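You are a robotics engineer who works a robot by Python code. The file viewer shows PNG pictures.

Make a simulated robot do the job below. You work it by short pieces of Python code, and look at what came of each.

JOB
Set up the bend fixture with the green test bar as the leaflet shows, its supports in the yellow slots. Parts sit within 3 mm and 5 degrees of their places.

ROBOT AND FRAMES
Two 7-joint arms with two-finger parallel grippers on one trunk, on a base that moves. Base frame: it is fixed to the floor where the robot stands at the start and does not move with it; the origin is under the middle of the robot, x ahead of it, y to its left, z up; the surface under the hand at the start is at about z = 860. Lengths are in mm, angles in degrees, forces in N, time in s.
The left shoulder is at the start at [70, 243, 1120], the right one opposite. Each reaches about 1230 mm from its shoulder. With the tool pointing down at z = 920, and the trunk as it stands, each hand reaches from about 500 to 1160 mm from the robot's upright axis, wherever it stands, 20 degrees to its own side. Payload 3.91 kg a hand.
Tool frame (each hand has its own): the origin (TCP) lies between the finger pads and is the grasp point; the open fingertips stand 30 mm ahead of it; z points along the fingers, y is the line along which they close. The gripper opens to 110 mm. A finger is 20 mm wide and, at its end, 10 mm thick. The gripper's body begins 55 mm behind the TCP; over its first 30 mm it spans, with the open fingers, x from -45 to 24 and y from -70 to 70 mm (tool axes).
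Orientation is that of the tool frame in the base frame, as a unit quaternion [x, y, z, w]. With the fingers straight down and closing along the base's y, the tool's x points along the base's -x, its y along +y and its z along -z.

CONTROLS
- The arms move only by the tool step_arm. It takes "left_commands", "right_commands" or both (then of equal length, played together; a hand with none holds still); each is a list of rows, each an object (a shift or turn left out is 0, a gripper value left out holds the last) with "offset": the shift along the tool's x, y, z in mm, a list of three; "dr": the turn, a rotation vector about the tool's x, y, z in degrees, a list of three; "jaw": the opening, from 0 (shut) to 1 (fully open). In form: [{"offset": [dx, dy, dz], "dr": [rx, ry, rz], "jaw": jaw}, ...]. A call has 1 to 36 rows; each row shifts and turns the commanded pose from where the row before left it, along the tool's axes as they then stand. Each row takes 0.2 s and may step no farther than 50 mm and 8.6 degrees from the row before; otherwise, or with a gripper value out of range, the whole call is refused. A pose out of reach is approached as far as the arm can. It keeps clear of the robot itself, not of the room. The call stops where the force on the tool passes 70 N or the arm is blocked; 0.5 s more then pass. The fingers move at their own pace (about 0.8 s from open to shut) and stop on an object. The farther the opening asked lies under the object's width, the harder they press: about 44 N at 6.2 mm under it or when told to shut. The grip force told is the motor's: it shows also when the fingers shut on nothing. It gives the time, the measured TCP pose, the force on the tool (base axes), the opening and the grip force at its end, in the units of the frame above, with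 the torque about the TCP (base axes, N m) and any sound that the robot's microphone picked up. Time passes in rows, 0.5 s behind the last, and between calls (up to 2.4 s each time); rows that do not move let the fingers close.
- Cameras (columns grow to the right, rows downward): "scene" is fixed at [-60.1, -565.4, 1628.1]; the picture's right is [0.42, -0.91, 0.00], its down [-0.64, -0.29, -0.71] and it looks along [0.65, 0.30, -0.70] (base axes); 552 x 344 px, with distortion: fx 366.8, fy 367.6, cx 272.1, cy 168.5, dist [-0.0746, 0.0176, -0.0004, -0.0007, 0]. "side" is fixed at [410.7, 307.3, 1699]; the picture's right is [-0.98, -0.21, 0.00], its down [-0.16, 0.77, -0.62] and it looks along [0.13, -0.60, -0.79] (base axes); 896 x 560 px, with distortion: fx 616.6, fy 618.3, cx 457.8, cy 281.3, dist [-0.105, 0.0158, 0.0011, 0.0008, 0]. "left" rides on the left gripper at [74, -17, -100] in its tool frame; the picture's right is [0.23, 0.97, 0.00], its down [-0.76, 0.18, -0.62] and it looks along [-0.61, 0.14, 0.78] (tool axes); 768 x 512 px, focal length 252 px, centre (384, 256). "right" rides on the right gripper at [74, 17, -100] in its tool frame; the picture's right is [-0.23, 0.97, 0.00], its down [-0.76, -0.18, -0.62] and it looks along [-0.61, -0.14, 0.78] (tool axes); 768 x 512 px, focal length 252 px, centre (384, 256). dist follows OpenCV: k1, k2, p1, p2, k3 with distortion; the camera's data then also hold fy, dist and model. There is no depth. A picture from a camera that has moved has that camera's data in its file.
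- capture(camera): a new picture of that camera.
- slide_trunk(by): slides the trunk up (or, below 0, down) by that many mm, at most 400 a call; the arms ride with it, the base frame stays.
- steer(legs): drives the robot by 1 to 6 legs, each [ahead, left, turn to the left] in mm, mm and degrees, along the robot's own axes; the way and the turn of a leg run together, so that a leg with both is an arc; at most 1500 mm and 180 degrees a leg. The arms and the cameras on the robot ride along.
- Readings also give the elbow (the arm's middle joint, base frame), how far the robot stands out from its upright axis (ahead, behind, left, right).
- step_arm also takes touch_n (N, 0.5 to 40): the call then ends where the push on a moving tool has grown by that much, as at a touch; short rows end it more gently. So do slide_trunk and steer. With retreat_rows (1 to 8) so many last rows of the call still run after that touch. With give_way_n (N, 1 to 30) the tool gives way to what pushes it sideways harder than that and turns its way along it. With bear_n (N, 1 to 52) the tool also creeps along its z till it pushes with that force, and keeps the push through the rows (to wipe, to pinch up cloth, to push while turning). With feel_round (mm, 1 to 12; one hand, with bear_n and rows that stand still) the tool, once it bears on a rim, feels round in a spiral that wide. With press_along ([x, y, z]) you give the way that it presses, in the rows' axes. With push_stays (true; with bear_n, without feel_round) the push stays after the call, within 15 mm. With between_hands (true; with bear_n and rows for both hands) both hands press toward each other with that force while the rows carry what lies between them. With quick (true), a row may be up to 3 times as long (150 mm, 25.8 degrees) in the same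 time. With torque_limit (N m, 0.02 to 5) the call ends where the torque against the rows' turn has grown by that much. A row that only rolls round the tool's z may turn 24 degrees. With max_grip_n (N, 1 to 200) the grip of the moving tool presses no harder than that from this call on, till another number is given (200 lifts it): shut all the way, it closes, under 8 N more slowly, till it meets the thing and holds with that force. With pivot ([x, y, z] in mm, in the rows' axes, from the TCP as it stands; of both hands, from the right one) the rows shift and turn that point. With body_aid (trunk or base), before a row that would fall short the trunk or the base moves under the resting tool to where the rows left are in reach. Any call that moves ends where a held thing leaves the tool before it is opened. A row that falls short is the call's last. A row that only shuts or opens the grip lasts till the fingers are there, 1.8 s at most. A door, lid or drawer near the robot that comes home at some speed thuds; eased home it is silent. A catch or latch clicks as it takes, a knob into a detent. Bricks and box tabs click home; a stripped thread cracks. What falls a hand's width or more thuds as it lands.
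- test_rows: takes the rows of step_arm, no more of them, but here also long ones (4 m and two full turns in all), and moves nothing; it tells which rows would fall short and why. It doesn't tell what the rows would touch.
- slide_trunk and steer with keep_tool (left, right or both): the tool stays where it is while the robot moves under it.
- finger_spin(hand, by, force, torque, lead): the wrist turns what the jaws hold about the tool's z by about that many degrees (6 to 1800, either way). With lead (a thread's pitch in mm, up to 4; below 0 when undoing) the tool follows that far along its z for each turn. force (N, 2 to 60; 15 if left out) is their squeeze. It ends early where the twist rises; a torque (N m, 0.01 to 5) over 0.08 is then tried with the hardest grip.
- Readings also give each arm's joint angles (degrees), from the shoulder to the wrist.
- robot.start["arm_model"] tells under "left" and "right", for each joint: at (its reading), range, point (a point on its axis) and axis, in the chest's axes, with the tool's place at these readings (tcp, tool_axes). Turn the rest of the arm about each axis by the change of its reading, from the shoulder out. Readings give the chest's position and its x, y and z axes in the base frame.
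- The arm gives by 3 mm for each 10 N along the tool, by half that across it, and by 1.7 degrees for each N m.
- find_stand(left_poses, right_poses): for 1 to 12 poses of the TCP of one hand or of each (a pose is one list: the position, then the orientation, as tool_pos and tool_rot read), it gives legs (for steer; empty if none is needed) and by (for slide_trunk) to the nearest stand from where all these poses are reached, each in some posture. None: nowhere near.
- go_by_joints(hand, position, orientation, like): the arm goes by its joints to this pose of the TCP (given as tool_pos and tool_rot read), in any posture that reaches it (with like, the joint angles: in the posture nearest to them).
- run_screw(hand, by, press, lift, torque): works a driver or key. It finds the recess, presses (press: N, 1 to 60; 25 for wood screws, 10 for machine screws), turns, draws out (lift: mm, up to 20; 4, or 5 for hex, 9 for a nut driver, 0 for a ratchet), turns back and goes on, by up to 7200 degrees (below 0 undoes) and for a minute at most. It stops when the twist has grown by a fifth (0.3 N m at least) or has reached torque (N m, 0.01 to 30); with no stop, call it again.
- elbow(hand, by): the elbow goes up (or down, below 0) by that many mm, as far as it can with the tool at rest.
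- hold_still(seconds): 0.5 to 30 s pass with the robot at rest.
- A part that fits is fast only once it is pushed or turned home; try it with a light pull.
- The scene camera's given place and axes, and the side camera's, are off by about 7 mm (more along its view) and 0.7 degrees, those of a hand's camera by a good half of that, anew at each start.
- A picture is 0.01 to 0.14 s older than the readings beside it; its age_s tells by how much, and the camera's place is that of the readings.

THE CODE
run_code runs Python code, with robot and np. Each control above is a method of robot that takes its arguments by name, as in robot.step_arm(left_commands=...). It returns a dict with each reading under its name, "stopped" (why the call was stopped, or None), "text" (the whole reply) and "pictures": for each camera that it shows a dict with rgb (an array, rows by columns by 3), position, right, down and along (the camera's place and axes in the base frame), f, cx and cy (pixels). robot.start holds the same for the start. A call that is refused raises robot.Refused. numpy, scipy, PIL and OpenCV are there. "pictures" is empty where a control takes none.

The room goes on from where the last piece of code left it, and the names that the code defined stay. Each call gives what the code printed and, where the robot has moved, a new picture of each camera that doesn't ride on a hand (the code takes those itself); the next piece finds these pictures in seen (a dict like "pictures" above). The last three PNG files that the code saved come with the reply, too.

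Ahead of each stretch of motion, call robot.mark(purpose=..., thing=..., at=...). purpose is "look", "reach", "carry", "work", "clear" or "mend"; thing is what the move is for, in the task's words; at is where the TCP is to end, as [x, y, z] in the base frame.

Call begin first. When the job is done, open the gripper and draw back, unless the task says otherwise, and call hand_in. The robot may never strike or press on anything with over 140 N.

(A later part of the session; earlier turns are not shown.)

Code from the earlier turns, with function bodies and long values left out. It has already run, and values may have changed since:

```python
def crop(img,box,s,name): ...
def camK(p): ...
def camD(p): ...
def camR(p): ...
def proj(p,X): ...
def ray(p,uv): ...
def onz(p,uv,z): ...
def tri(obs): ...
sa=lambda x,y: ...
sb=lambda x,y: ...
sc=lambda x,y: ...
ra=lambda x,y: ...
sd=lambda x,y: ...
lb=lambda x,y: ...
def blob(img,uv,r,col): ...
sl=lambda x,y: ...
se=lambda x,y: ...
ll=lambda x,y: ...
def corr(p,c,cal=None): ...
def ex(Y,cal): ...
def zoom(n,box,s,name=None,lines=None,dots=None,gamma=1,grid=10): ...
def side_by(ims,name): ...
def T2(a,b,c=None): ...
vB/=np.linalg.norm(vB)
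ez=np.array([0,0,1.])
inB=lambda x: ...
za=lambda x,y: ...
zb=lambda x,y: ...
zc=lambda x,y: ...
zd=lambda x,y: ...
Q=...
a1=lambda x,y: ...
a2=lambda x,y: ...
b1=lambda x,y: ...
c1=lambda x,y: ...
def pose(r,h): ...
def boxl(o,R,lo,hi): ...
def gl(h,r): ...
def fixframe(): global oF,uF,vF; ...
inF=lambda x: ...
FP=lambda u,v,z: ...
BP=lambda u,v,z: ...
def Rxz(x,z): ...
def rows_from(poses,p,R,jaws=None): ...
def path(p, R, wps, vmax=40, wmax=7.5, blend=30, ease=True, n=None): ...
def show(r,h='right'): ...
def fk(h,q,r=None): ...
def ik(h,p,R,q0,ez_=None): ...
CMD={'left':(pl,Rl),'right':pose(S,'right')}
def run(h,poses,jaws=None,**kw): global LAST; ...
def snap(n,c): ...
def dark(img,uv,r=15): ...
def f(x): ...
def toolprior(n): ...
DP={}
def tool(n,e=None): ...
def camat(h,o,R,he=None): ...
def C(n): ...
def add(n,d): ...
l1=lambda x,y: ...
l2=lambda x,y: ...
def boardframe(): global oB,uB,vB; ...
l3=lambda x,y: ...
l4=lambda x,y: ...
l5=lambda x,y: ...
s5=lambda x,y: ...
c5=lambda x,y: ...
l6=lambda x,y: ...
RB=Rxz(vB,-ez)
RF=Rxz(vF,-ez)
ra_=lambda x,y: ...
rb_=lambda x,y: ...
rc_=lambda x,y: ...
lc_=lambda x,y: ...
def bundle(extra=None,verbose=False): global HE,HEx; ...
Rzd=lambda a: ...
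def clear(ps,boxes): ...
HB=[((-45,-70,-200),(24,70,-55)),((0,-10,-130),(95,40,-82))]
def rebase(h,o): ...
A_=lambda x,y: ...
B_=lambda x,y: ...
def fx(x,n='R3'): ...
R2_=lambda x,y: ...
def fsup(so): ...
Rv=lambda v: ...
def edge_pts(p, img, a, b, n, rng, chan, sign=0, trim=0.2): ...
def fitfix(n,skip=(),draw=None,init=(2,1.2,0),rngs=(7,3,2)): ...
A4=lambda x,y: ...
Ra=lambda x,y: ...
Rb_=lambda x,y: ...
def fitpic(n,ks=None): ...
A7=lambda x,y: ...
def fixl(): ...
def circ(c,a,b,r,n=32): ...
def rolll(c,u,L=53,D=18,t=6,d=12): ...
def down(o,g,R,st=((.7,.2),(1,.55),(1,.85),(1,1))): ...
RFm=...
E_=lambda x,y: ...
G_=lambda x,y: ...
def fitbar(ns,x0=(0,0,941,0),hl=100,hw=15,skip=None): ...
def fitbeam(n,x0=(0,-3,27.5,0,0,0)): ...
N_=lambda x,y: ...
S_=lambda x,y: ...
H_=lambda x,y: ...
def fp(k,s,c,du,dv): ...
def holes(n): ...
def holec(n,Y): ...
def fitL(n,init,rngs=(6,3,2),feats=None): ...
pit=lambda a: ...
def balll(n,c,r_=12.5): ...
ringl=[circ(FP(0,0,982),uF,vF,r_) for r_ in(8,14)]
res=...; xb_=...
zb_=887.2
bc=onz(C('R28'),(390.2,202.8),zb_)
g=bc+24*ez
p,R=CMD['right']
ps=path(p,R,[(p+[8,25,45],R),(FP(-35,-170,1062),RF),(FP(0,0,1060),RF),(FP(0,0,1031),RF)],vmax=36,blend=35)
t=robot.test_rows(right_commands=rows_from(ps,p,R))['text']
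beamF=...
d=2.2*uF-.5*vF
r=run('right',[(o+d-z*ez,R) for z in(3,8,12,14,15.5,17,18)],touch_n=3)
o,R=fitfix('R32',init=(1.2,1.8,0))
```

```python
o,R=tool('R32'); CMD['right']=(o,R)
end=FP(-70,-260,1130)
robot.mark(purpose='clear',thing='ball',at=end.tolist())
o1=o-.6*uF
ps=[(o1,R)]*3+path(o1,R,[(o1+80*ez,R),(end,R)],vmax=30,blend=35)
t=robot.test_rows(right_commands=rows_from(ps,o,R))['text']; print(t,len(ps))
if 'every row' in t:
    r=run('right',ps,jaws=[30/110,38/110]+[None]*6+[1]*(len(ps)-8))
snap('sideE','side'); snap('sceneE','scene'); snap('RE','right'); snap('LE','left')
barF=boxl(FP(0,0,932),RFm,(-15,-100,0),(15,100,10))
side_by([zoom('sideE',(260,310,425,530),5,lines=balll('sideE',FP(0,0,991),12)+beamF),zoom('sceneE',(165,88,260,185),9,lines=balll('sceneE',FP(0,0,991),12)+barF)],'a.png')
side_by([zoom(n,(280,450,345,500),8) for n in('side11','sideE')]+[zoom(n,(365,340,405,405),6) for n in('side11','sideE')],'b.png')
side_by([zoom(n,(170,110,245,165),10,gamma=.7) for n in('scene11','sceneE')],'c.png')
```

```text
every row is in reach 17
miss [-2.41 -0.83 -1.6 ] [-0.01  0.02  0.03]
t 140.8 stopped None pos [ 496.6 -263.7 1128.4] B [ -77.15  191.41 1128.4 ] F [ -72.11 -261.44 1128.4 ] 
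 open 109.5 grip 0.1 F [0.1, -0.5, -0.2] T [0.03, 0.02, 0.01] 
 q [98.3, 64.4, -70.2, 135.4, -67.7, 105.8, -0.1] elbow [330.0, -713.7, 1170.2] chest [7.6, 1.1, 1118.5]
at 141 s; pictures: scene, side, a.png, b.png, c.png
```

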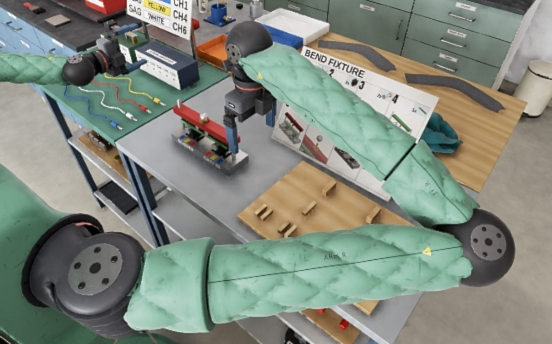

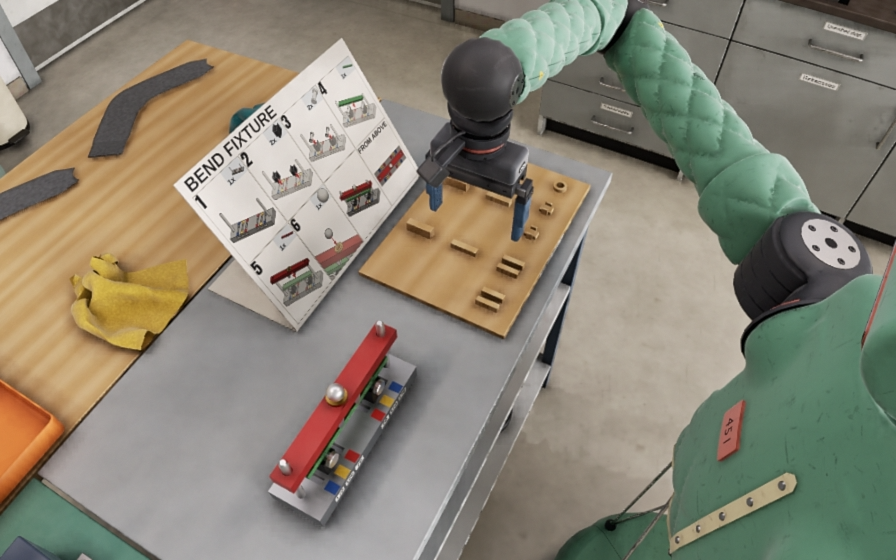

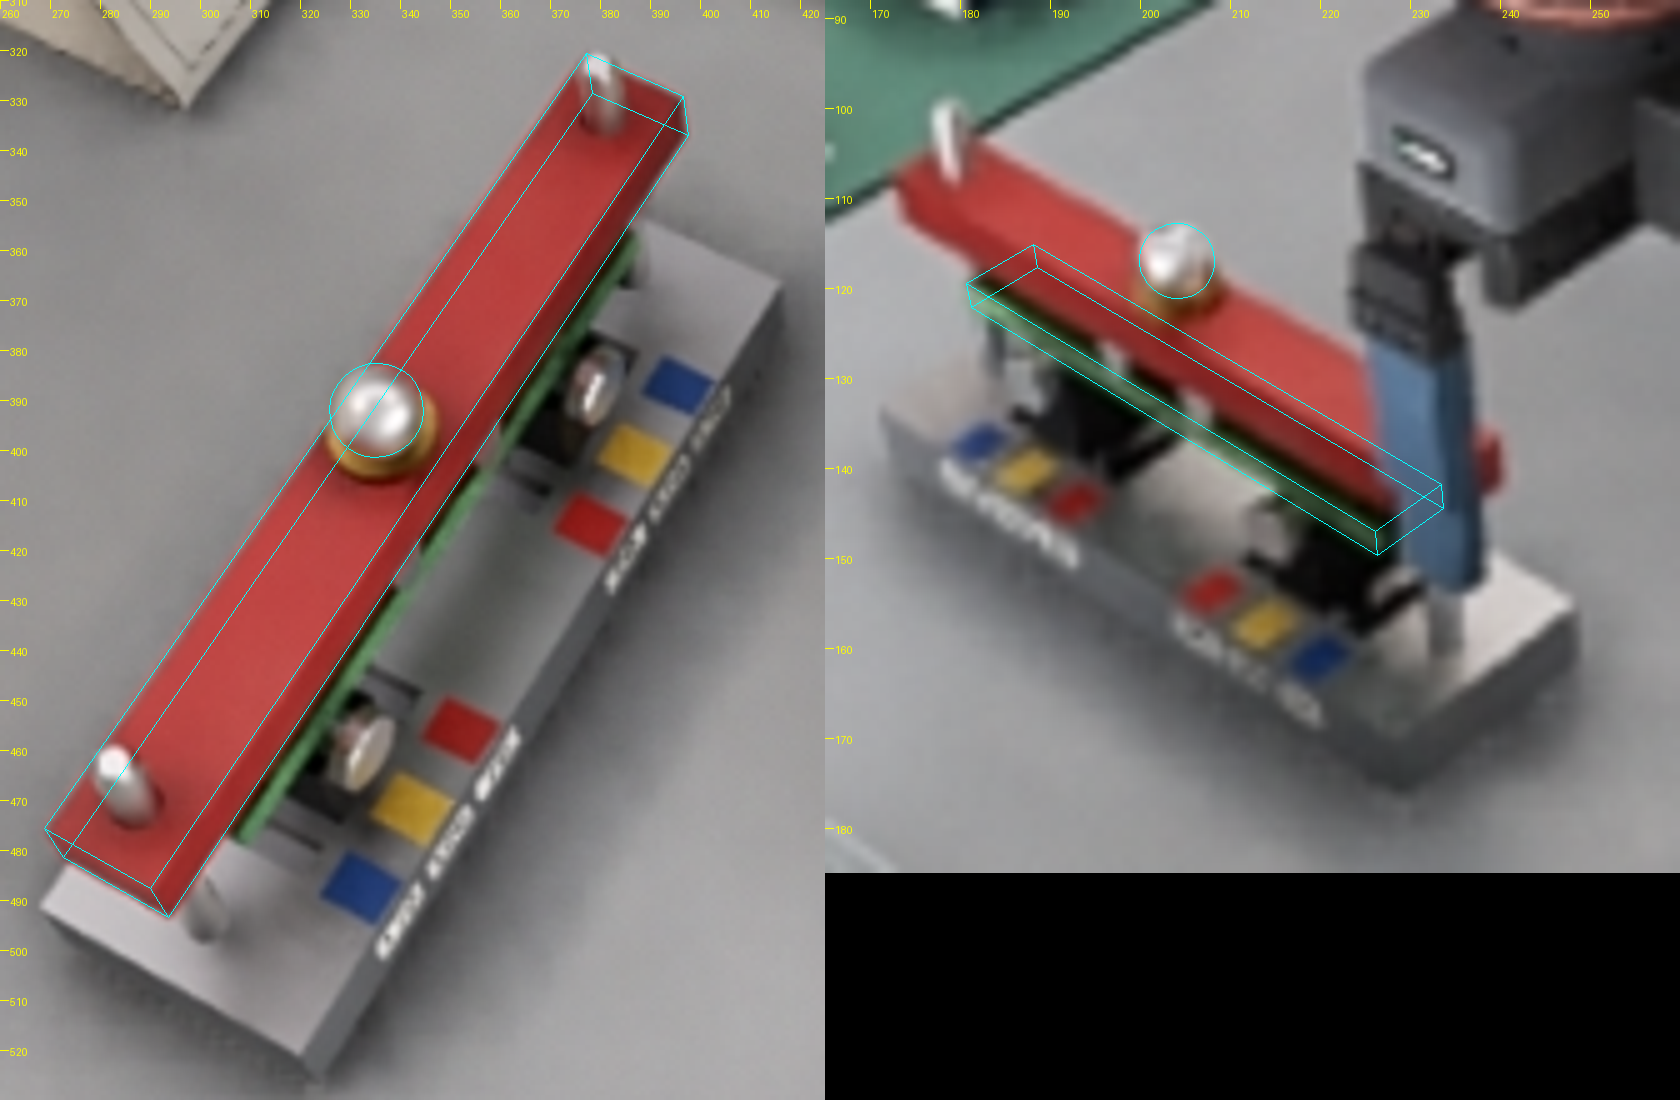

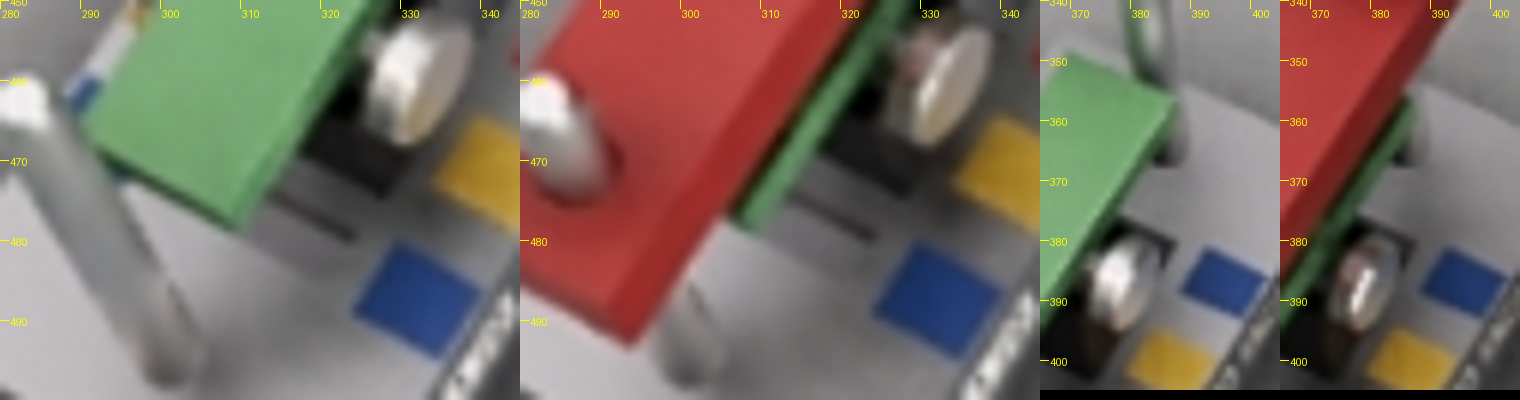

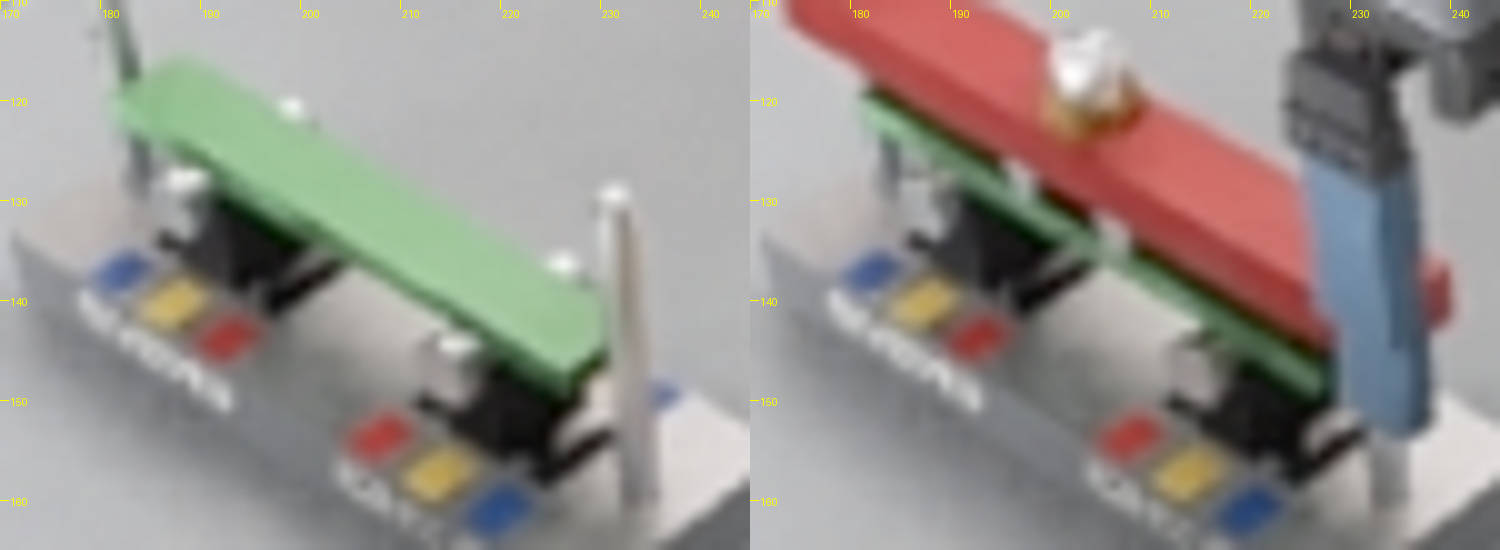

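Request:
hand_in()

```text
Handed in.
```

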